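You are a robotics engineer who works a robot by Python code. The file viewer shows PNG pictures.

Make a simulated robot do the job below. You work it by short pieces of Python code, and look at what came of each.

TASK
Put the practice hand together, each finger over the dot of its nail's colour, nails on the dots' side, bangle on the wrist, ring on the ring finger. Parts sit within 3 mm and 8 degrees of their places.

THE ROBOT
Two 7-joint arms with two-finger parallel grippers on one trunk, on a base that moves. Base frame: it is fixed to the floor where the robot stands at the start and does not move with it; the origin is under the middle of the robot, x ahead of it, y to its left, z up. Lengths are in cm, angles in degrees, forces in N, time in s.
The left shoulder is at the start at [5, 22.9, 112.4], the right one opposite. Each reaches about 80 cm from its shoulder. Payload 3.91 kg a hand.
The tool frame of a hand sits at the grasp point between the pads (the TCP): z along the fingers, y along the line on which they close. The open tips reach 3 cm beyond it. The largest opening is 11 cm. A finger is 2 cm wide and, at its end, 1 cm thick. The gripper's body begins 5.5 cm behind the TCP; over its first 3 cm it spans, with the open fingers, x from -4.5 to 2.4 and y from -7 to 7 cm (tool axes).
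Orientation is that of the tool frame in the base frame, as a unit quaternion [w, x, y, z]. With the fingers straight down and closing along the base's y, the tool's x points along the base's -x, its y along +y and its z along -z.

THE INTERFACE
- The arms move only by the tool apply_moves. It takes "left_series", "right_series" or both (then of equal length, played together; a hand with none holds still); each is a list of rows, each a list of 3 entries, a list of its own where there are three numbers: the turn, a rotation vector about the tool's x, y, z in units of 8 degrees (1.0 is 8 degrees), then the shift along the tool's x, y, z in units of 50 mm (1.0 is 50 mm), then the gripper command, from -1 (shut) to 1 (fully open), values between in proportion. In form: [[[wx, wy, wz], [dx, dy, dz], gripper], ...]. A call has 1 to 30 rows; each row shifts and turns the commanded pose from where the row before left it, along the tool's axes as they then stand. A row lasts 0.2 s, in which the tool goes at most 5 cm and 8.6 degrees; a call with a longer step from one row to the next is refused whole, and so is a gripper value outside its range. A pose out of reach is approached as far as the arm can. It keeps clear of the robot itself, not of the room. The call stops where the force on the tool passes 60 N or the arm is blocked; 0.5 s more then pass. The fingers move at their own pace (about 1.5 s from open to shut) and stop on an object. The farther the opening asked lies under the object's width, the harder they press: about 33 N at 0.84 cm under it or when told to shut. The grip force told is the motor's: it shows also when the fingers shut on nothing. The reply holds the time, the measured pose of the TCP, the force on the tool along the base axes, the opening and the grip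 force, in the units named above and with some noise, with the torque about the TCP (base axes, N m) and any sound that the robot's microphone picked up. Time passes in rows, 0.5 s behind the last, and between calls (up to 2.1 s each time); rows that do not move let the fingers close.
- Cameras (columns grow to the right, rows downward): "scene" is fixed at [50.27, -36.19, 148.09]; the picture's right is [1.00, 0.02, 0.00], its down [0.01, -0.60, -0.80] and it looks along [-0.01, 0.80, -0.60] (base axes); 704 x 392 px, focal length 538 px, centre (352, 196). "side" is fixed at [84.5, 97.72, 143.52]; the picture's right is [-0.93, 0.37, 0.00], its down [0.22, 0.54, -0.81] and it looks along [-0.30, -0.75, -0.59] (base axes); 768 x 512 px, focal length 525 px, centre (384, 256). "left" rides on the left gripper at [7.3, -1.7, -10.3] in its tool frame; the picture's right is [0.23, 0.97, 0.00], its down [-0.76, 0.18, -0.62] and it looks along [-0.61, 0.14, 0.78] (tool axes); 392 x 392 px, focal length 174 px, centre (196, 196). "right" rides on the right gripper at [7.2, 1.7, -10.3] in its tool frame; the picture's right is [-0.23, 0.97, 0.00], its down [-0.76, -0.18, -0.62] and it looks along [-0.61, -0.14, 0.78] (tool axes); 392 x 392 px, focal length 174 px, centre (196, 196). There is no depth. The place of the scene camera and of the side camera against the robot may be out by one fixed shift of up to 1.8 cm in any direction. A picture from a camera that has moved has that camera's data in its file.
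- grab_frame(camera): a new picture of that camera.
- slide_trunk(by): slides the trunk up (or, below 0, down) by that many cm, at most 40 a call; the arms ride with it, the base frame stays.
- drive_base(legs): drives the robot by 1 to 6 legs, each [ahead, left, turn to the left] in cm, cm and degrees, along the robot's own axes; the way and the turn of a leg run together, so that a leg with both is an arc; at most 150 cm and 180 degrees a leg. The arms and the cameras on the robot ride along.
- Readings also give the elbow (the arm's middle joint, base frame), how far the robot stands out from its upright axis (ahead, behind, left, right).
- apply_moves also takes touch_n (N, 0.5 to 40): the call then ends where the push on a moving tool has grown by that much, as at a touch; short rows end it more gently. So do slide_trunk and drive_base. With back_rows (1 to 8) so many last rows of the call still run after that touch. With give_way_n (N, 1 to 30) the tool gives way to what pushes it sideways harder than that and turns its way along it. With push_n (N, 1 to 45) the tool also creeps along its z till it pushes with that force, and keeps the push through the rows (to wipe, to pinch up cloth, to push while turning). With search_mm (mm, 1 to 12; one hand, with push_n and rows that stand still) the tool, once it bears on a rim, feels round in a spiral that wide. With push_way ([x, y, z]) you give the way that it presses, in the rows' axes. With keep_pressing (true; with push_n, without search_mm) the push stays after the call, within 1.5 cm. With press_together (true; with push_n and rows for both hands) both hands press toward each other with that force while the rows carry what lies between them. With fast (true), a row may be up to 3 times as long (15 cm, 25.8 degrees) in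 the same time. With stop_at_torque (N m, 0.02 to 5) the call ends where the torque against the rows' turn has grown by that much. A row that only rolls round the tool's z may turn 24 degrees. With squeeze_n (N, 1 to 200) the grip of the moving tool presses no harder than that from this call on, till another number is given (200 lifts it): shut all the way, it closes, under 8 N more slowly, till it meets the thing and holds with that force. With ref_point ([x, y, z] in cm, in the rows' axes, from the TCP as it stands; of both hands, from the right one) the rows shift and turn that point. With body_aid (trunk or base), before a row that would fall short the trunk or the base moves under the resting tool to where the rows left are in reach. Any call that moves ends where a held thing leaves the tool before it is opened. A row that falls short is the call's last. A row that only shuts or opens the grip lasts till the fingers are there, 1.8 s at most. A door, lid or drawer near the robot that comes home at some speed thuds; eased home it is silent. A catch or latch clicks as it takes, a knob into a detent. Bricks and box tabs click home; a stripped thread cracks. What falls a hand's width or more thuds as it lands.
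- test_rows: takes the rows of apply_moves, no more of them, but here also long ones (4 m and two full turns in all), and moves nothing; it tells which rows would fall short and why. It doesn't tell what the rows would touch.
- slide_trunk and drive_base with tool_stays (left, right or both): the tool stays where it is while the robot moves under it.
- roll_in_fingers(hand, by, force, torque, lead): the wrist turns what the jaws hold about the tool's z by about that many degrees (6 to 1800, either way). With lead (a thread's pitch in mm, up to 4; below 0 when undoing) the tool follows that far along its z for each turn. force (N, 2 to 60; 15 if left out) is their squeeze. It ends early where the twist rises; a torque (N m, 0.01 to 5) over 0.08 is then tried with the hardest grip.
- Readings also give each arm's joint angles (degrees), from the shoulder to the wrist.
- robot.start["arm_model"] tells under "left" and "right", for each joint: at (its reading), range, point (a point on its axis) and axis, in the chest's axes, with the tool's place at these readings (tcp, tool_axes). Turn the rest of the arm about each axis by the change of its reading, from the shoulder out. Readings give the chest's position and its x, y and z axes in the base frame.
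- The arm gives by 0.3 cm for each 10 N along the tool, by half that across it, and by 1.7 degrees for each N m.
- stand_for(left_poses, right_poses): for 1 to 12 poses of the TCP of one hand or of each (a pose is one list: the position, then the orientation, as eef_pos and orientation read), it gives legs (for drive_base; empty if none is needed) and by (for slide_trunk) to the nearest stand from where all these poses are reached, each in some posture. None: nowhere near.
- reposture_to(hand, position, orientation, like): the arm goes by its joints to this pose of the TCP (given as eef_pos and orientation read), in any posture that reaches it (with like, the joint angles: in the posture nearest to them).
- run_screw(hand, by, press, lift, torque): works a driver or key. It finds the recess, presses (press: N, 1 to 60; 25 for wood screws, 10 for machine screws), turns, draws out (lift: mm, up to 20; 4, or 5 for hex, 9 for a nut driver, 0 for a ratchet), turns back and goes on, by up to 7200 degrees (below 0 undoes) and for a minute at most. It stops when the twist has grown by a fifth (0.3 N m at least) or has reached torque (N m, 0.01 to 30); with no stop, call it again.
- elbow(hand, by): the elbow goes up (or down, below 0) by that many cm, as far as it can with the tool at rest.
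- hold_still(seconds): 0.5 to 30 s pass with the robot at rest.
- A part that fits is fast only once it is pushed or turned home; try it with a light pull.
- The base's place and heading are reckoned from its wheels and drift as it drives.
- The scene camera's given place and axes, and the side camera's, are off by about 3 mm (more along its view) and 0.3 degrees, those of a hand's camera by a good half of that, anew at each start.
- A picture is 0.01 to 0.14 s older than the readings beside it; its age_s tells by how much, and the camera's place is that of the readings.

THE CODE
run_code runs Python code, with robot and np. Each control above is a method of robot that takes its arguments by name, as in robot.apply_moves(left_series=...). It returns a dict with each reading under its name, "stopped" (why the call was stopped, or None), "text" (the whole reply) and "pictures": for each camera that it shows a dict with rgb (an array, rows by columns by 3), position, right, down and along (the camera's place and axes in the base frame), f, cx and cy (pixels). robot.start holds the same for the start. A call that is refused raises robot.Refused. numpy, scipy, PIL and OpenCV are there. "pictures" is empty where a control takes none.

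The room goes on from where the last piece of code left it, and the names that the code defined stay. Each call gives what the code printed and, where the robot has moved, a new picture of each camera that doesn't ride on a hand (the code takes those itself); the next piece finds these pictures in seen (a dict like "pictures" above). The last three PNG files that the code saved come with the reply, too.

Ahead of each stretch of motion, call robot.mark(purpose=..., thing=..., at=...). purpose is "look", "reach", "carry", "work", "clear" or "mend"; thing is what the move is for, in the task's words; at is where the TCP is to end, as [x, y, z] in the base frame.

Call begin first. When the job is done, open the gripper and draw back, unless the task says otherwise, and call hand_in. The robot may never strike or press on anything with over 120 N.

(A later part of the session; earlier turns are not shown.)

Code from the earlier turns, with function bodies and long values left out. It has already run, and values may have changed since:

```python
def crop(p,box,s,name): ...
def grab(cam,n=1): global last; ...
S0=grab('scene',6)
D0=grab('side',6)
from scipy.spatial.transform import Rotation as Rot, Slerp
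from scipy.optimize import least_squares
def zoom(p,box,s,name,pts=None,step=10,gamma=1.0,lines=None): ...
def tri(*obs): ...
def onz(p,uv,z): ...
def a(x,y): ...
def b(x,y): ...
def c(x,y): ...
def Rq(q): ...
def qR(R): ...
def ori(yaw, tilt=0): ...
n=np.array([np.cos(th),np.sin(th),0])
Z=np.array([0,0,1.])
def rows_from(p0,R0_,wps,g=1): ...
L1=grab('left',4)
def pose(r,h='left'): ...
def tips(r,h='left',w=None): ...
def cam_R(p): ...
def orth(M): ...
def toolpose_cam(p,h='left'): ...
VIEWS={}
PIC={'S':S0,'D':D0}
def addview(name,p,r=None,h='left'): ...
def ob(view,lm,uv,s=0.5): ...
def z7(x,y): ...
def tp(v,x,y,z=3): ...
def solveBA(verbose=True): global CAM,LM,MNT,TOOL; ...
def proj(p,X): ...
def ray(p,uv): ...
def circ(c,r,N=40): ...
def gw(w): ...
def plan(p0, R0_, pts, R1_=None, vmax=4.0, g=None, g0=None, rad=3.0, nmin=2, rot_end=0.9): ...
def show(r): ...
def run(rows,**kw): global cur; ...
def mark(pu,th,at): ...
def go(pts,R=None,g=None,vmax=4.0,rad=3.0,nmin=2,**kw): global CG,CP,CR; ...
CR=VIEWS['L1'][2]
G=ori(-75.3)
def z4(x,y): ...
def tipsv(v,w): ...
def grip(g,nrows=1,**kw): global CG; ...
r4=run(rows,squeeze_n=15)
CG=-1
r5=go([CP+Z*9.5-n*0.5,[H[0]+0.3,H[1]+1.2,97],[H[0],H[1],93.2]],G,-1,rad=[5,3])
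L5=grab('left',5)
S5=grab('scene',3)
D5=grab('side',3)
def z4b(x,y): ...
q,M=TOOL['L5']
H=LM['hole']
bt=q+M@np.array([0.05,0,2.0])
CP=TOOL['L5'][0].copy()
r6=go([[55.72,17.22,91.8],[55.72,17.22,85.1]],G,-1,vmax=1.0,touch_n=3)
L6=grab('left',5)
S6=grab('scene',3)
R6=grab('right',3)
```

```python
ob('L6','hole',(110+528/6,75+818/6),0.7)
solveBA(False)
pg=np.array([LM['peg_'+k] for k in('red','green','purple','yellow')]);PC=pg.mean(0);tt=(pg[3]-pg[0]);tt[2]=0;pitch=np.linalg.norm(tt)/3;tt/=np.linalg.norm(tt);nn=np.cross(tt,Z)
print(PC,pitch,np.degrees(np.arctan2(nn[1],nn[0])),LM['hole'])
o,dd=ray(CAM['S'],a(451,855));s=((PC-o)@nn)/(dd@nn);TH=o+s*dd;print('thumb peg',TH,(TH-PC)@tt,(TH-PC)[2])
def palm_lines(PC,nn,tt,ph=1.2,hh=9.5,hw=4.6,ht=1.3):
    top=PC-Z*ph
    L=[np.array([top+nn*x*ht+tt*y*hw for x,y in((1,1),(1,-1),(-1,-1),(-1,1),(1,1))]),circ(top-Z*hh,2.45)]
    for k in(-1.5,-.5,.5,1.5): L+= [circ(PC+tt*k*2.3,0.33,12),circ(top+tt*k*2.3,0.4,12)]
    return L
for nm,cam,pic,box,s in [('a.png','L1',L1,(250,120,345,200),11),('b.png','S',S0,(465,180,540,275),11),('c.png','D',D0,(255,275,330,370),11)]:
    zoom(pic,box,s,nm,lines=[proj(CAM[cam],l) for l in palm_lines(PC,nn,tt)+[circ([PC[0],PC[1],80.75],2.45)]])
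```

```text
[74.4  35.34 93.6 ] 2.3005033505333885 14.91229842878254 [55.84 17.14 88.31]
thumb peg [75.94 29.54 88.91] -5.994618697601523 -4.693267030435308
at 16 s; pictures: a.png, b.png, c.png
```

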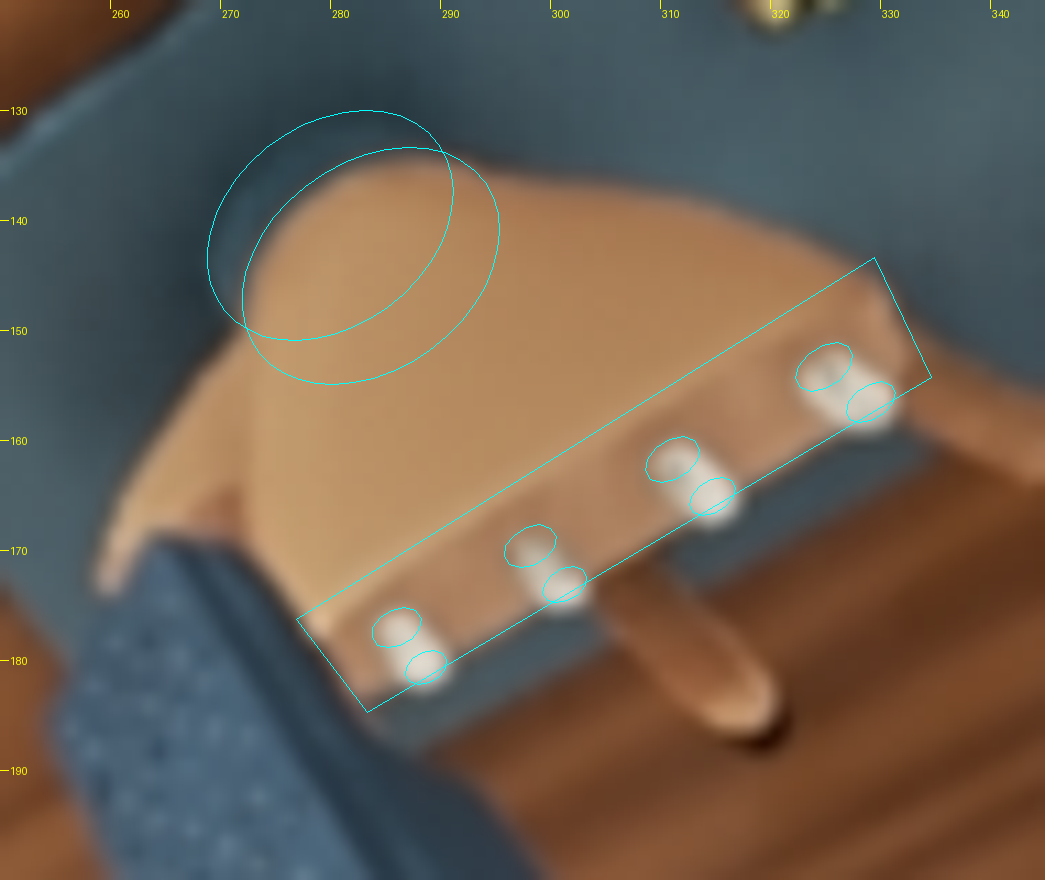

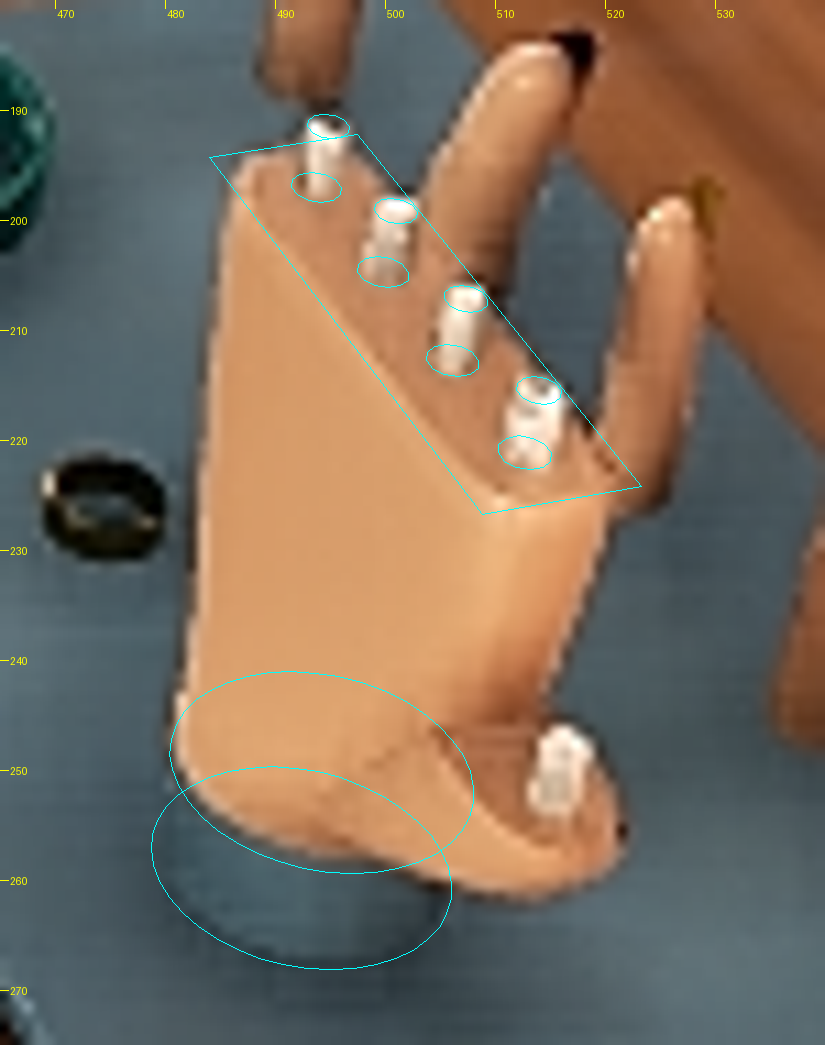

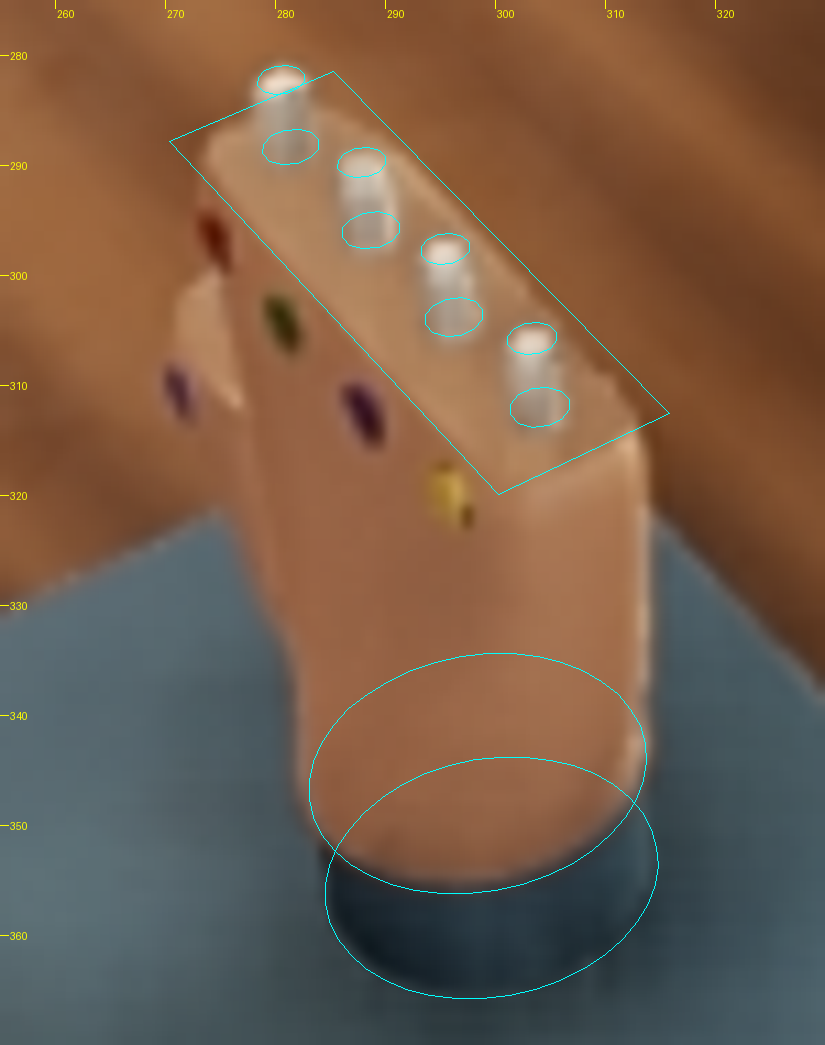

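```python
def gog(pts,R,gfun,vmax=4.0,rad=3.0,pre=None,nmin=2,**kw):
    # like go, with the opening a function of the place reached
    global CP,CR,CG
    rows=plan(CP,CR,pts,R,vmax,0,rad=rad,nmin=nmin);p=CP.copy();Q=CR
    for r in rows:
        p=p+Q.apply(np.array(r[1])*5);Q=Q*Rot.from_rotvec(np.array(r[0])*8,degrees=True);r[2]=float(gfun(p))
    r=run((pre or [])+rows,**kw);CP=np.array(pts[-1],float);CR=R;CG=rows[-1][2]
    print('   meas-cmd',pose(r)[0]-CP,'elbow',r['left_elbow'])
    if r['stopped']: CP=pose(r)[0]
    return r
def look(name,r,nf=5):
    p=grab('left',nf);addview(name,p,r);print('   cam says',toolpose_cam(p)[0]);return p
def handcam(name):
    h,q,Q=VIEWS[name];Qm=Q.as_matrix();m=MNT[h];M=Qm@m[1]
    return dict(position=q+Qm@m[0],right=M[:,0],down=M[:,1],along=M[:,2],f=m[2],k1=m[3],cx=196.,cy=196.,rgb=PIC[name]['rgb'])
CP=VIEWS['L6'][1].copy()
mark('clear','bangle',CP+Z*7)
grip(gw(8.4))
G=ori(-75.1)
mark('reach','palm',[PC[0],PC[1],92.0])
r7=gog([[CP[0],CP[1],99.5],[PC[0]-1,PC[1]-1,101],[PC[0],PC[1],98.0]],G,lambda p: gw(8.4) if p[2]<95 else gw(5.5),rad=[6,3])
L7=look('L7',r7);C_=handcam('L7')
zoom(L7,(130,90,270,225),8,'a.png');zoom(L7,(130,90,270,225),8,'b.png',lines=[proj(C_,l) for l in palm_lines(PC,nn,tt,1.4,9.0,4.5,1.15)]);crop(L7,(0,0,392,260),4,'c.png')
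```

```text
t 16.8 pos [55.66 17.21 85.52] yaw -75.30 lean [-0.09  0.07] F [-0.1, -0.7, 0.0] T [0.0, 0.02, 0.0] w 8.39 gf 0.0 stopped None
   J [39.9, 71.6, -51.8, 130.5, 72.6, -91.6, 19.6] chest [12.21, 17.05, 112.36]
   >> left_mean force: [-0.25, -0.29, 0.19]
   >> left joints allow a turn about the tool's z of: [190.0, -150.0]
t 19.6 pos [74.3  35.35 97.73] yaw -75.05 lean [-0.18  0.14] F [0.4, -0.1, 0.0] T [0.01, -0.01, -0.01] w 5.47 gf 0.1 stopped None
   J [45.9, 96.4, -42.2, 96.4, 94.9, -93.5, -31.6] chest [12.22, 17.05, 112.36]
   >> left joints allow a turn about the tool's z of: [140.0, -200.0]
   meas-cmd [-0.1   0.01 -0.27] elbow [50.95, 54.91, 115.1]
   cam says [74.15 35.39 97.78]
at 20 s; pictures: scene, side, a.png, b.png, c.png
```

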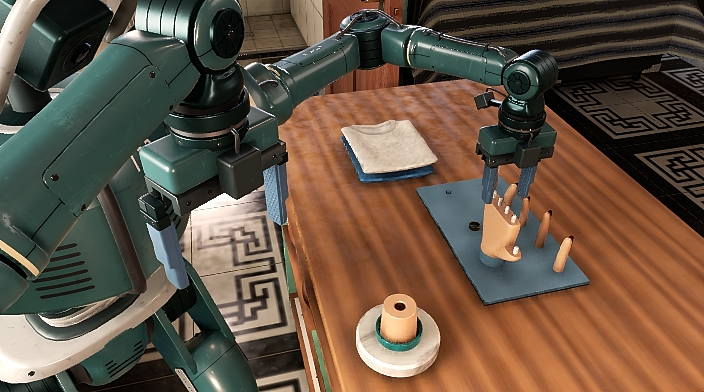

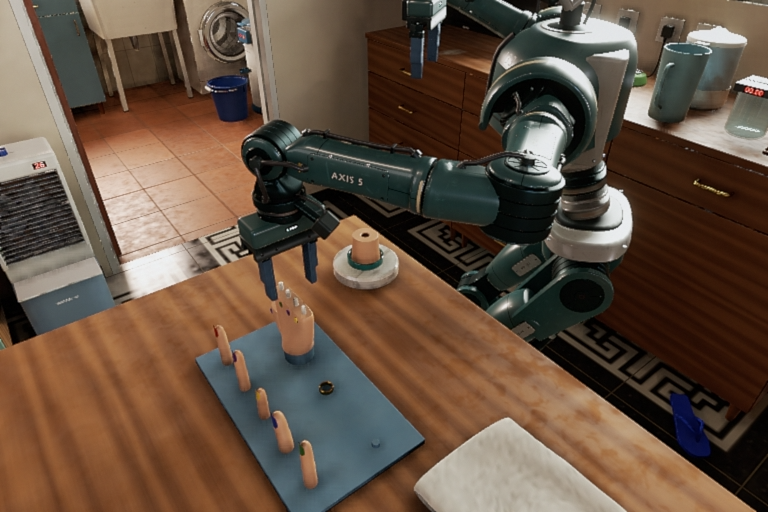

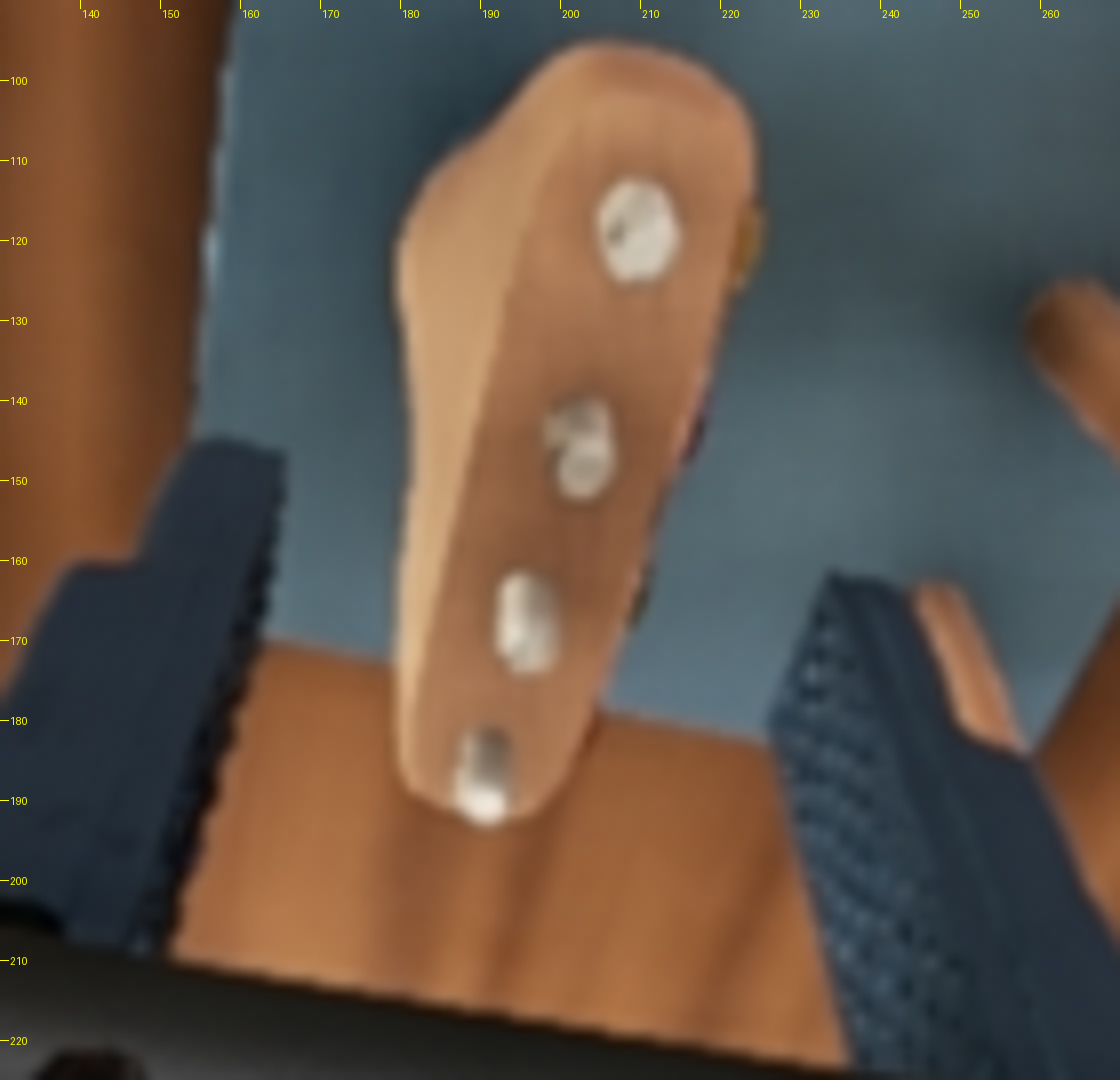

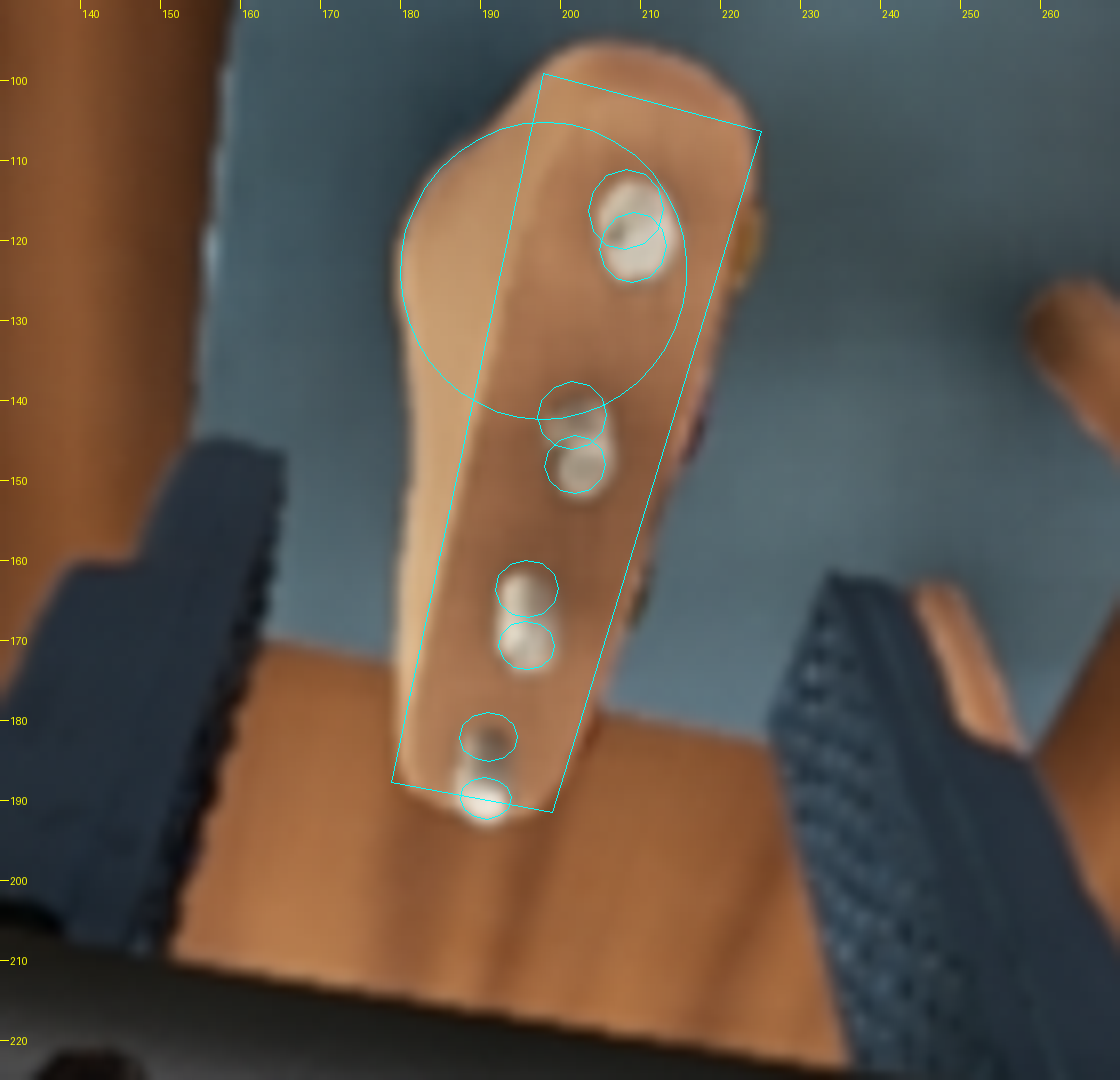

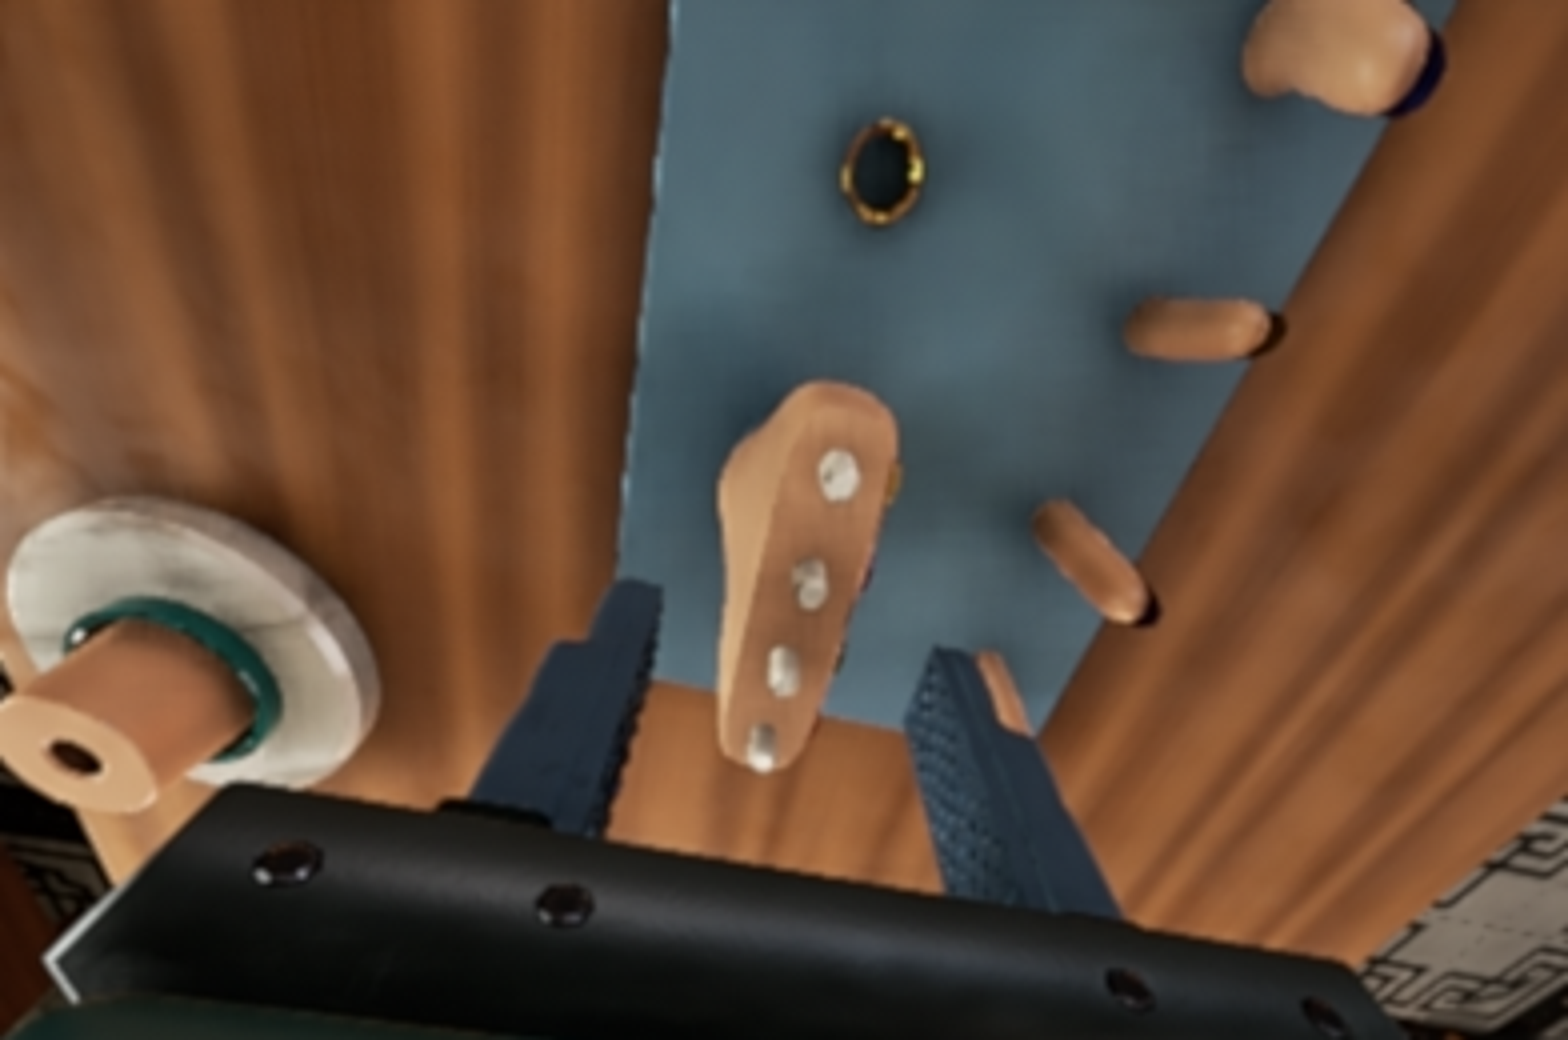

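```python
def z8(x,y): return (130+x/8,90+y/8)
for k,uv in {'peg_red':(486,803),'peg_green':(529,648),'peg_purple':(582,469),'peg_yellow':(639,247)}.items(): ob('L7',k,z8(*uv),0.4)
ob('L7','ring',z4(882,174),0.5);ob('L7','hole',z4(72,759),0.8)
ob('L7','nail_purple',z4(1157,622),1.2);ob('L7','nail_yellow',z4(1287,328),1.2)
solveBA()
pg=np.array([LM['peg_'+k] for k in('red','green','purple','yellow')]);PC=pg.mean(0);tt=(pg[3]-pg[0]);tt[2]=0;tt/=np.linalg.norm(tt);nn=np.cross(tt,Z);print(PC,np.degrees(np.arctan2(nn[1],nn[0])))
CP=TOOL['L7'][0].copy()
mark('reach','palm',[PC[0],PC[1],92.2])
r8=go([[PC[0],PC[1],92.2]],G,gw(4.6),vmax=2.5)
L8=look('L8',r8)
r9=grip(-1,squeeze_n=40)
L9=look('L9',r9)
zoom(L8,(130,90,270,225),7,'a.png',lines=[proj(handcam('L8'),l) for l in palm_lines(PC,nn,tt,1.3,9.0,4.5,1.15)]);zoom(L9,(130,90,270,225),7,'b.png',lines=[proj(handcam('L9'),l) for l in palm_lines(PC,nn,tt,1.3,9.0,4.5,1.15)])
```

```text
cost 56.64318216486785 common [-0.29 -0.12  0.27 -0.48] S [-0.2   0.05  0.06  0.09  0.16 -0.05 -0.01] D [-0.07 -0.16  0.19 -0.31  0.06 -0.17  0.  ]
Lmount [-0.111, 0.212, 0.23, -0.058, 0.047, -0.072, 0.006, 0.001] R [ 0.01  0.02 -0.   -0.01  0.02  0.01 -0.   -0.  ]
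L1 [ 0.18  0.01 -0.06  0.01 -0.01  0.04]
R1 [ 0.01 -0.    0.01  0.   -0.01 -0.  ]
L2 [-0.02 -0.01  0.02 -0.    0.   -0.01]
L3 [-0.    0.06  0.    0.   -0.    0.  ]
L4 [-0.09 -0.11 -0.06 -0.01  0.02  0.01]
L5 [ 0.06 -0.03  0.03 -0.   -0.   -0.  ]
L6 [ 0.02 -0.01  0.01  0.    0.   -0.  ]
L7 [-0.01  0.01 -0.05  0.01 -0.01  0.02]
bangle [69.73 54.87 82.07] [0.08 0.1  0.14]
hole [55.86 17.12 88.3 ] [0.06 0.07 0.1 ]
nail_blue [81.67 50.27 87.14] [0.11 0.14 0.16]
nail_green [79.67 57.73 89.68] [0.11 0.11 0.16]
nail_purple [84.39 38.96 89.12] [0.11 0.11 0.14]
nail_red [86.16 32.36 88.86] [0.13 0.16 0.15]
nail_yellow [82.69 45.78 87.26] [0.1  0.1  0.14]
peg_green [74.7  34.25 93.6 ] [0.06 0.07 0.08]
peg_purple [74.15 36.48 93.6 ] [0.06 0.07 0.08]
peg_red [75.3 32.  93.6] [0.07 0.07 0.08]
peg_yellow [73.53 38.71 93.59] [0.06 0.07 0.08]
ring [72.64 44.08 81.27] [0.07 0.07 0.11]
stub [69.23 55.77 81.35] [0.06 0.07 0.14]
trayA [90.3  29.93 80.75] [0.11 0.12 0.12]
trayB [62.53 57.6  80.75] [0.07 0.07 0.12]
trayC [70.97 24.62 80.75] [0.11 0.12 0.12]
trayD [81.95 62.64 80.75] [0.14 0.08 0.16]
  out D hole [0.08 0.82]
  out L1 ring [-0.41 -1.11]
  out L1 ('L1', (-1, 5.5, 3)) [-1.81  0.64]
  out D stub [-0.82 -0.61]
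  out L7 hole [1.81 0.48]
[74.42 35.36 93.6 ] 14.749737517500698
t 20.8 pos [74.55 35.54 92.3 ] yaw -75.05 lean [-0.09  0.07] F [0.2, 0.4, -0.1] T [-0.03, -0.02, -0.01] w 4.56 gf 0.0 stopped None
   J [41.9, 96.1, -47.9, 96.4, 93.9, -83.7, -31.8] chest [12.22, 17.05, 112.36]
   >> left joints allow a turn about the tool's z of: [140.0, -200.0]
   meas-cmd [0.13 0.18 0.1 ]
   cam says [74.45 35.37 92.43]
t 21.6 pos [74.54 35.53 92.3 ] yaw -75.05 lean [-0.09  0.07] F [0.4, -0.7, 0.8] T [0.03, -0.06, -0.02] w 3.12 gf 33.1 stopped None
   J [41.9, 96.1, -47.9, 96.4, 93.8, -83.7, -31.8] chest [12.21, 17.05, 112.36]
   >> left_mean force: [0.38, -0.11, 0.17]
   >> left joints allow a turn about the tool's z of: [140.0, -200.0]
   cam says [74.45 35.36 92.42]
at 22 s; pictures: scene, side, a.png, b.png
```

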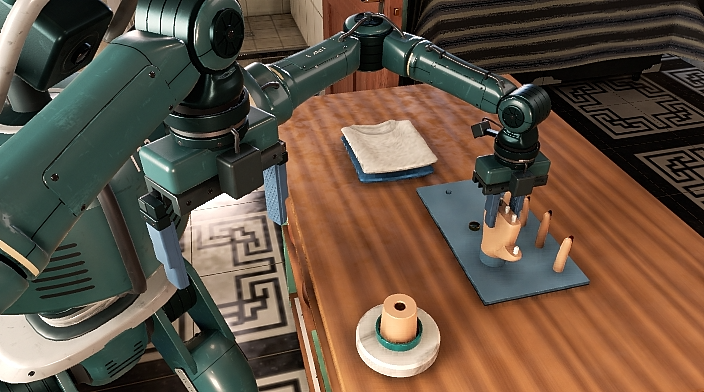

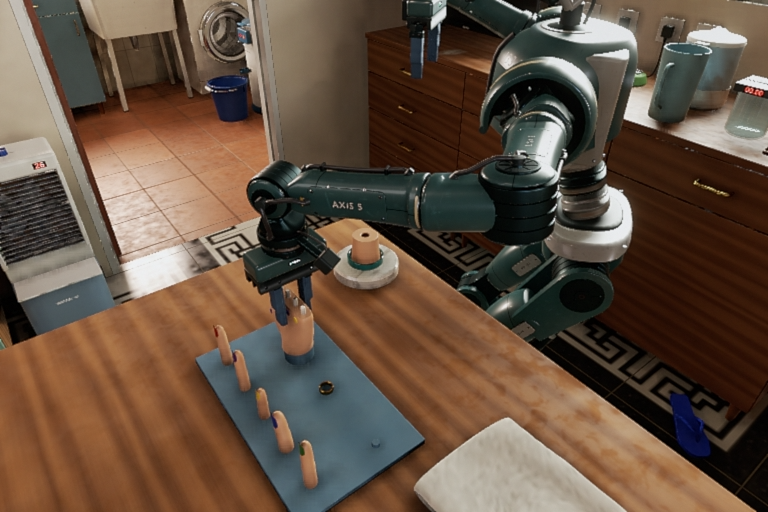

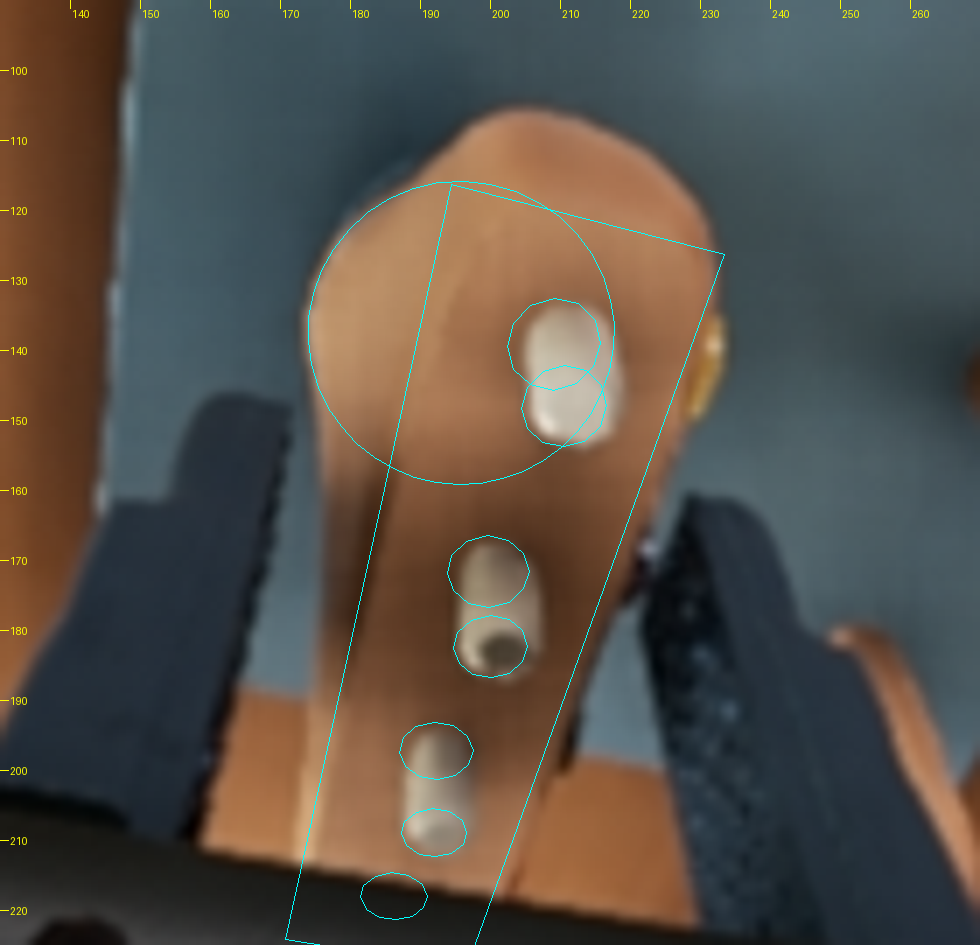

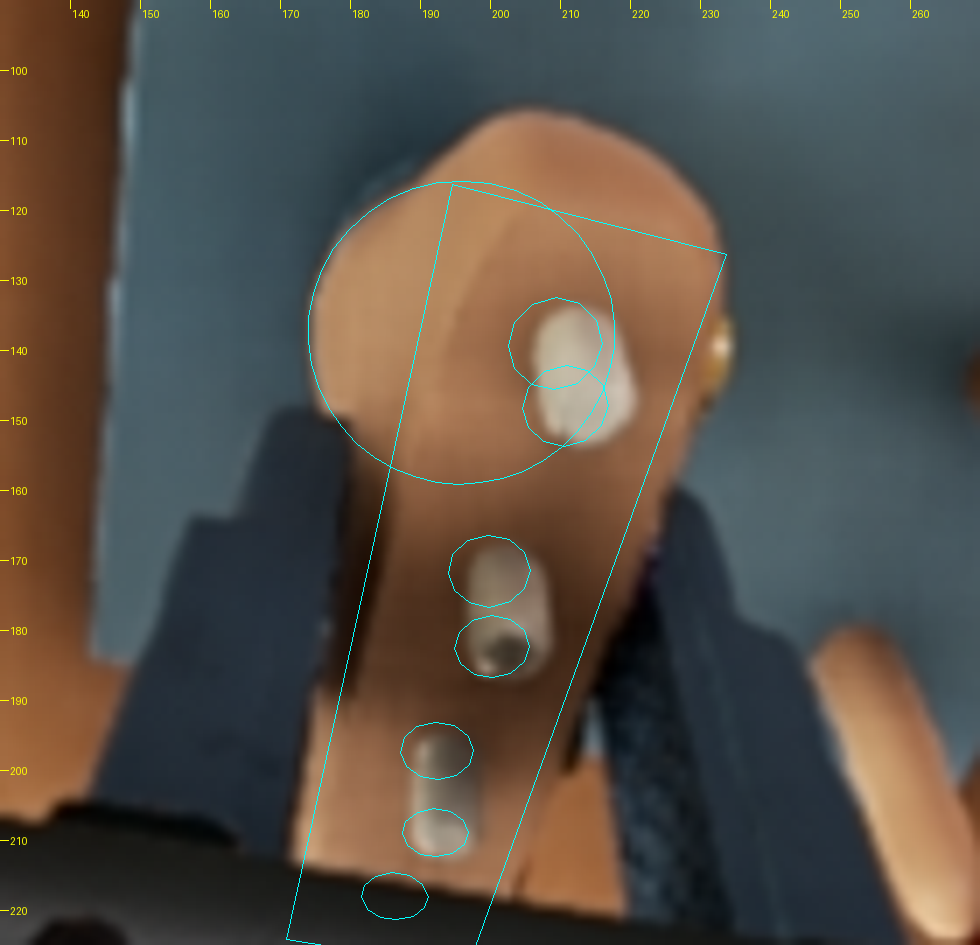

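```python
CP=VIEWS['L9'][1].copy();grasp_palm=CP.copy();H=LM['hole'].copy()
off=CP-PC;off[2]=0;off=tt*(off@tt);print(off)
mark('carry','palm',[H[0]+off[0],H[1]+off[1],97.5])
r=go([CP+Z*3],G,-1,vmax=1.0,touch_n=15)
if not r['stopped']:
    r10=go([[CP[0],CP[1],102.5],[H[0]+off[0],H[1]+off[1],103],[H[0]+off[0],H[1]+off[1],101]],G,-1,rad=[4,2],vmax=3.5)
    L10=look('L10',r10);S10=grab('scene',4);D10=grab('side',4);R10=grab('right',4)
    zoom(L10,(130,70,270,225),7,'a.png');zoom(S10,(360,230,450,340),9,'b.png',lines=[proj(CAM['S'],[H,H+Z*14])]);zoom(D10,(325,160,410,270),9,'c.png',lines=[proj(CAM['D'],[H,H+Z*14])])
```

```text
[-0.02  0.06  0.  ]
t 23.2 pos [74.55 35.53 95.55] yaw -75.05 lean [-0.09  0.07] F [0.6, 0.4, -0.9] T [0.0, -0.02, -0.02] w 3.12 gf 33.3 stopped None
   J [43.9, 96.2, -44.2, 96.1, 94.4, -89.5, -31.9] chest [12.22, 17.05, 112.36]
   >> left joints allow a turn about the tool's z of: [140.0, -200.0]
   meas-cmd [0.06 0.08 0.19]
t 26.0 pos [ 55.89  17.02 101.06] yaw -74.89 lean [-0.09  0.07] F [-0.5, -0.4, -1.0] T [-0.03, 0.02, 0.03] w 3.12 gf 32.2 stopped None
   J [73.6, 71.5, -54.4, 130.0, 99.2, -108.7, 24.7] chest [12.22, 17.06, 112.37]
   >> left joints allow a turn about the tool's z of: [190.0, -140.0]
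   meas-cmd [ 0.04 -0.16  0.06]
   cam says [ 55.72  16.96 101.08]
at 26 s; pictures: scene, side, a.png, b.png, c.png
```

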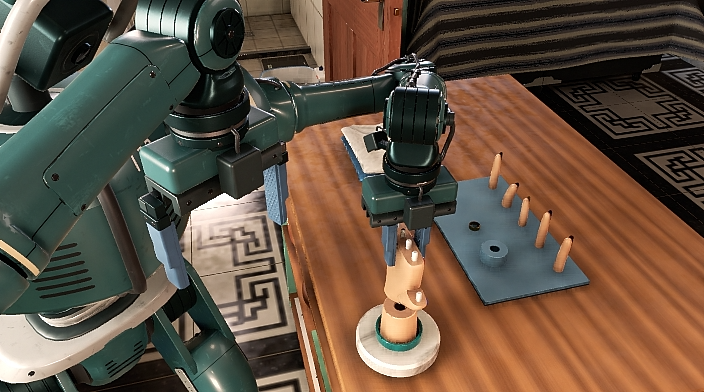

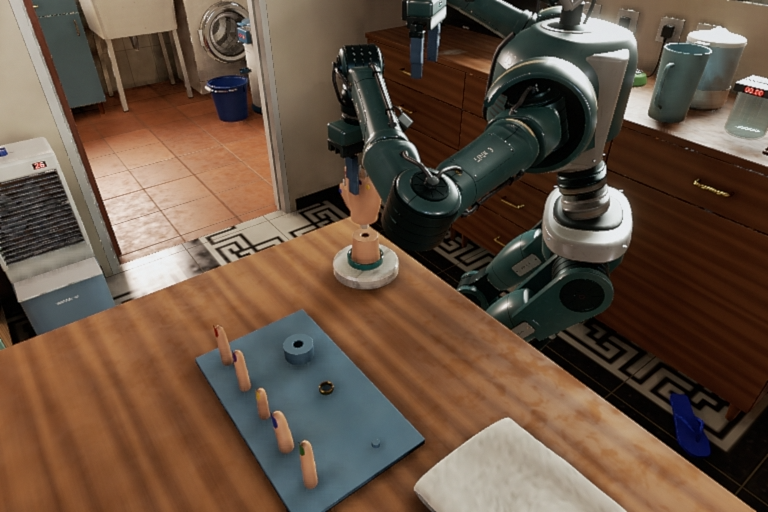

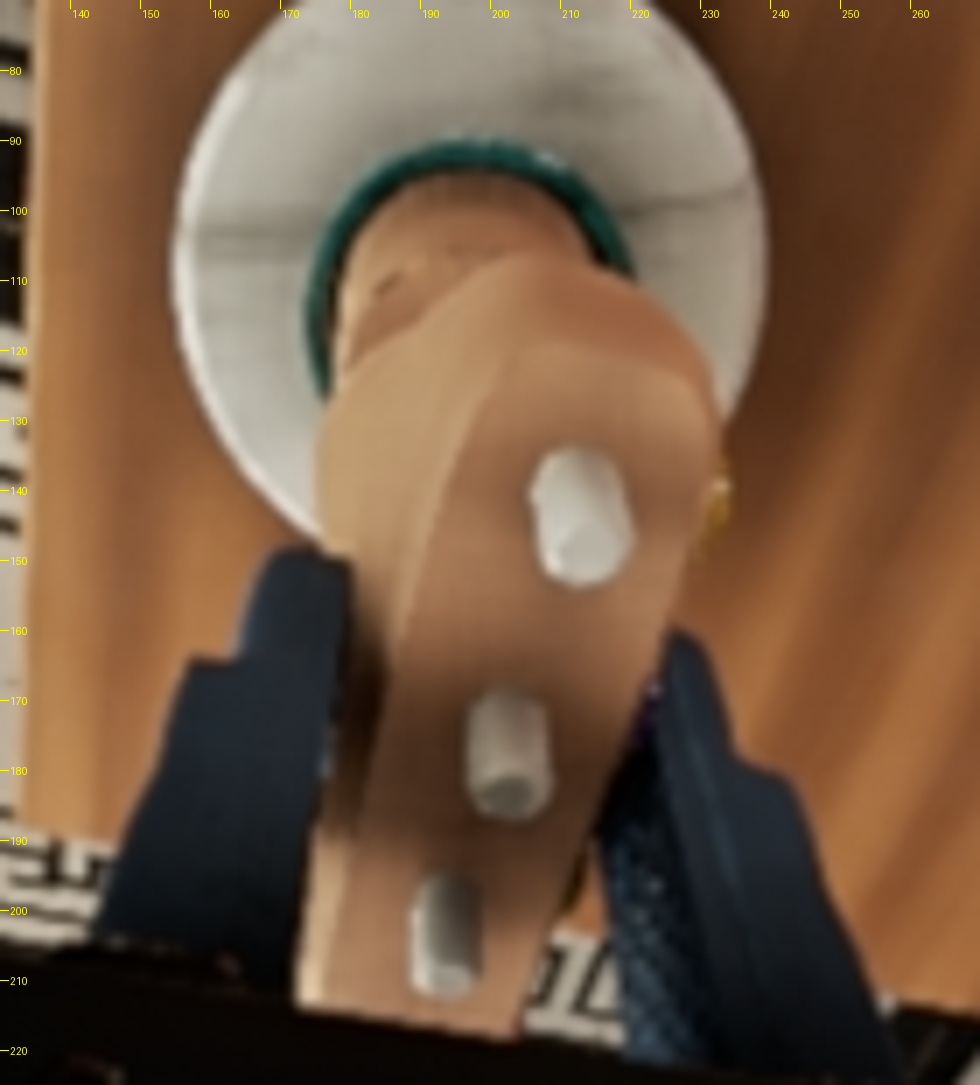

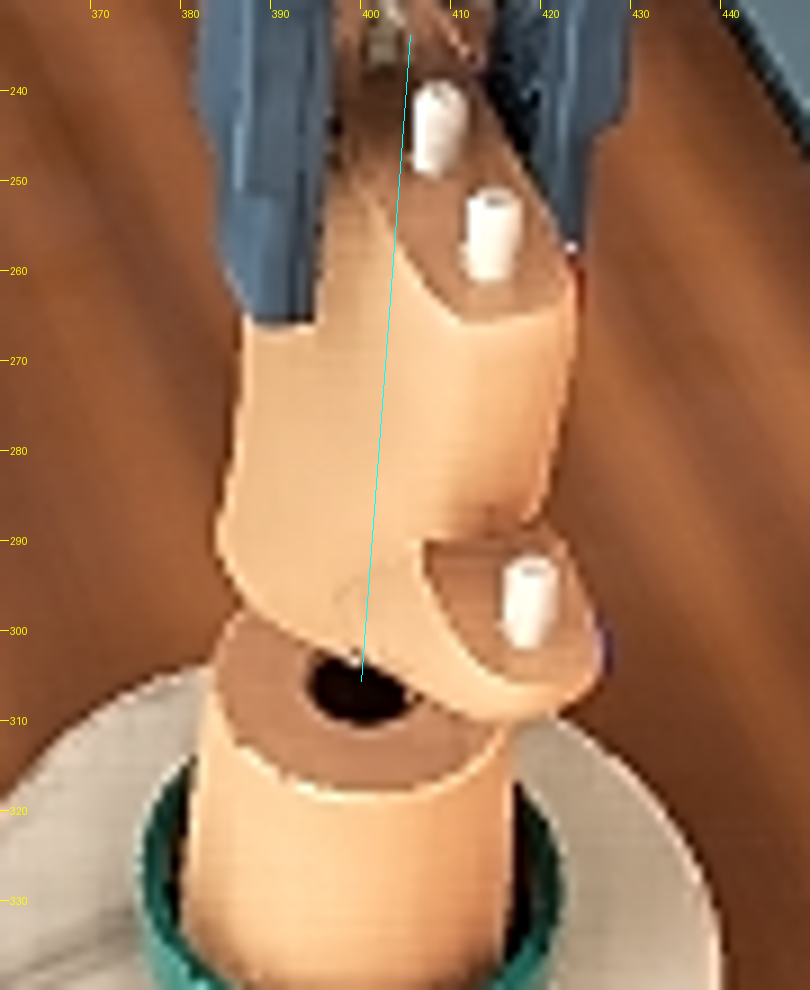

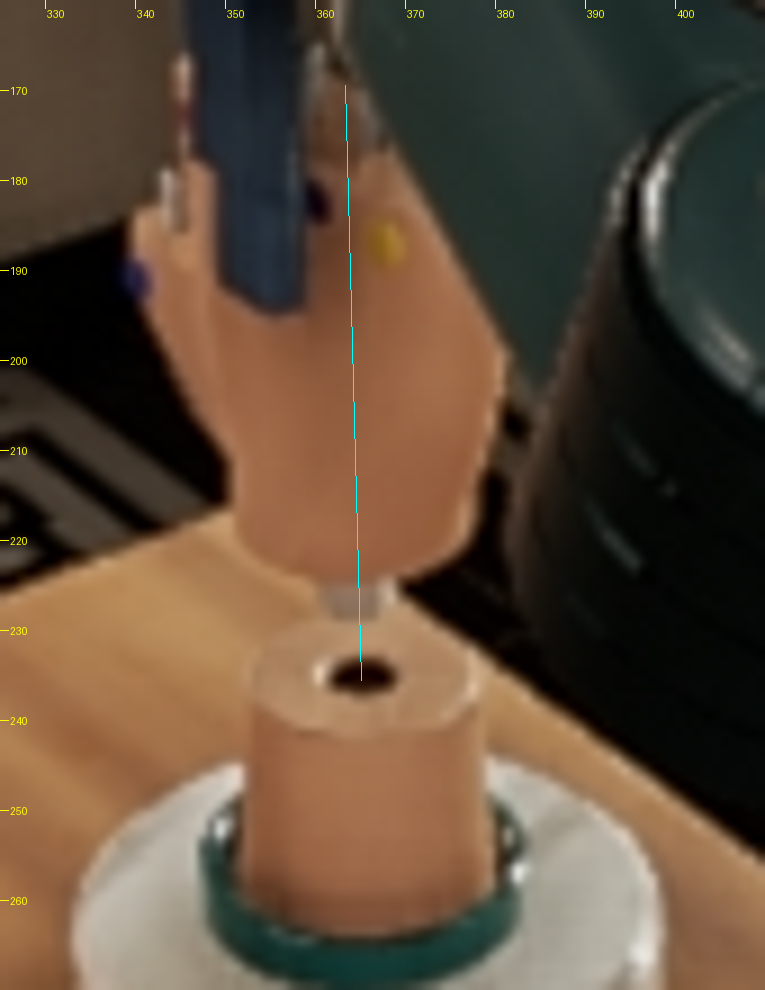

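```python
from scipy.ndimage import map_coordinates, gaussian_filter
def edge_fit(cam,img,c0,r0,angs,search=2.5,fit_r=True,sign=0,ch=None):
    # fit a level circle (x,y,r) at c0's height to the strongest edges near its projection
    I=np.asarray(img,float); I=I.mean(2) if ch is None else I@np.array(ch,float); c=np.array(c0,float);r=r0
    for it in range(3):
        A=np.radians(angs);dirs=np.stack([np.cos(A),np.sin(A),0*A],1)
        U=proj(cam,c+r*dirs);Tn=proj(cam,c+r*dirs+0.01*np.cross(Z,dirs))-U;N=np.stack([Tn[:,1],-Tn[:,0]],1);N/=np.linalg.norm(N,axis=1)[:,None]
        N*=np.sign(((proj(cam,c+(r+.01)*dirs)-U)*N).sum(1))[:,None]
        ss=np.arange(-search,search+.01,0.1);E=[]
        for u,v in zip(U,N):
            f=lambda s:map_coordinates(I,[u[1]+s*v[1]-.5,u[0]+s*v[0]-.5],order=1)
            g=gaussian_filter(f(ss+.7)-f(ss-.7),3);g=np.abs(g) if sign==0 else g*sign
            E.append(onz(cam,u+ss[np.argmax(g)]*v,c[2]))
        E=np.array(E)
        s=least_squares(lambda x:np.r_[np.linalg.norm(E[:,:2]-x[:2],axis=1)-x[2],0 if fit_r else 100*(x[2]-r0)],[c[0],c[1],r],loss='soft_l1',f_scale=0.03)
        c[:2]=s.x[:2];r=s.x[2]
    return c,round(r,3),round(np.median(np.abs(s.fun)),3)
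for v in ['L1','L5','L6','L10']:
    C_=handcam(v);e=edge_fit(C_,PIC[v]['rgb'],H-Z*6.2,6.45,np.r_[np.arange(-10,40,3),np.arange(170,230,3)],sign=-1,ch=[0,0,1]);e2=edge_fit(C_,PIC[v]['rgb'],H-Z*6.2,6.45,np.arange(0,220,4),sign=-1,ch=[0,0,1]);print(v,e,e2,'rel',e2[0]-VIEWS[v][1])
C_=handcam('L10')
zoom(L10,(130,50,270,190),7,'a.png',lines=[proj(C_,circ(cc,r)) for cc,r in [(H,2.45),(H-Z*6.2,6.45)]])
zoom(R10,(280,50,392,150),10,'b.png',lines=[proj(CAM['R1'],[H,H+Z*14]),proj(CAM['R1'],circ(H,2.45)),proj(CAM['R1'],circ(H+Z*3.7,2.45))])
```

```text
L1 (array([55.73, 17.18, 82.1 ]), np.float64(6.55), np.float64(0.013)) (array([55.73, 17.19, 82.1 ]), np.float64(6.547), np.float64(0.014)) rel [ -2.5   -5.02 -27.64]
L5 (array([55.74, 17.15, 82.1 ]), np.float64(6.515), np.float64(0.013)) (array([55.73, 17.16, 82.1 ]), np.float64(6.516), np.float64(0.01)) rel [  0.03   0.07 -10.85]
L6 (array([55.78, 17.11, 82.1 ]), np.float64(6.517), np.float64(0.011)) (array([55.77, 17.16, 82.1 ]), np.float64(6.505), np.float64(0.01)) rel [-0.04  0.02 -3.51]
L10 (array([55.8 , 17.13, 82.1 ]), np.float64(6.525), np.float64(0.014)) (array([55.78, 17.17, 82.1 ]), np.float64(6.525), np.float64(0.012)) rel [ -0.02   0.18 -18.97]
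at 26 s; pictures: a.png, b.png
```

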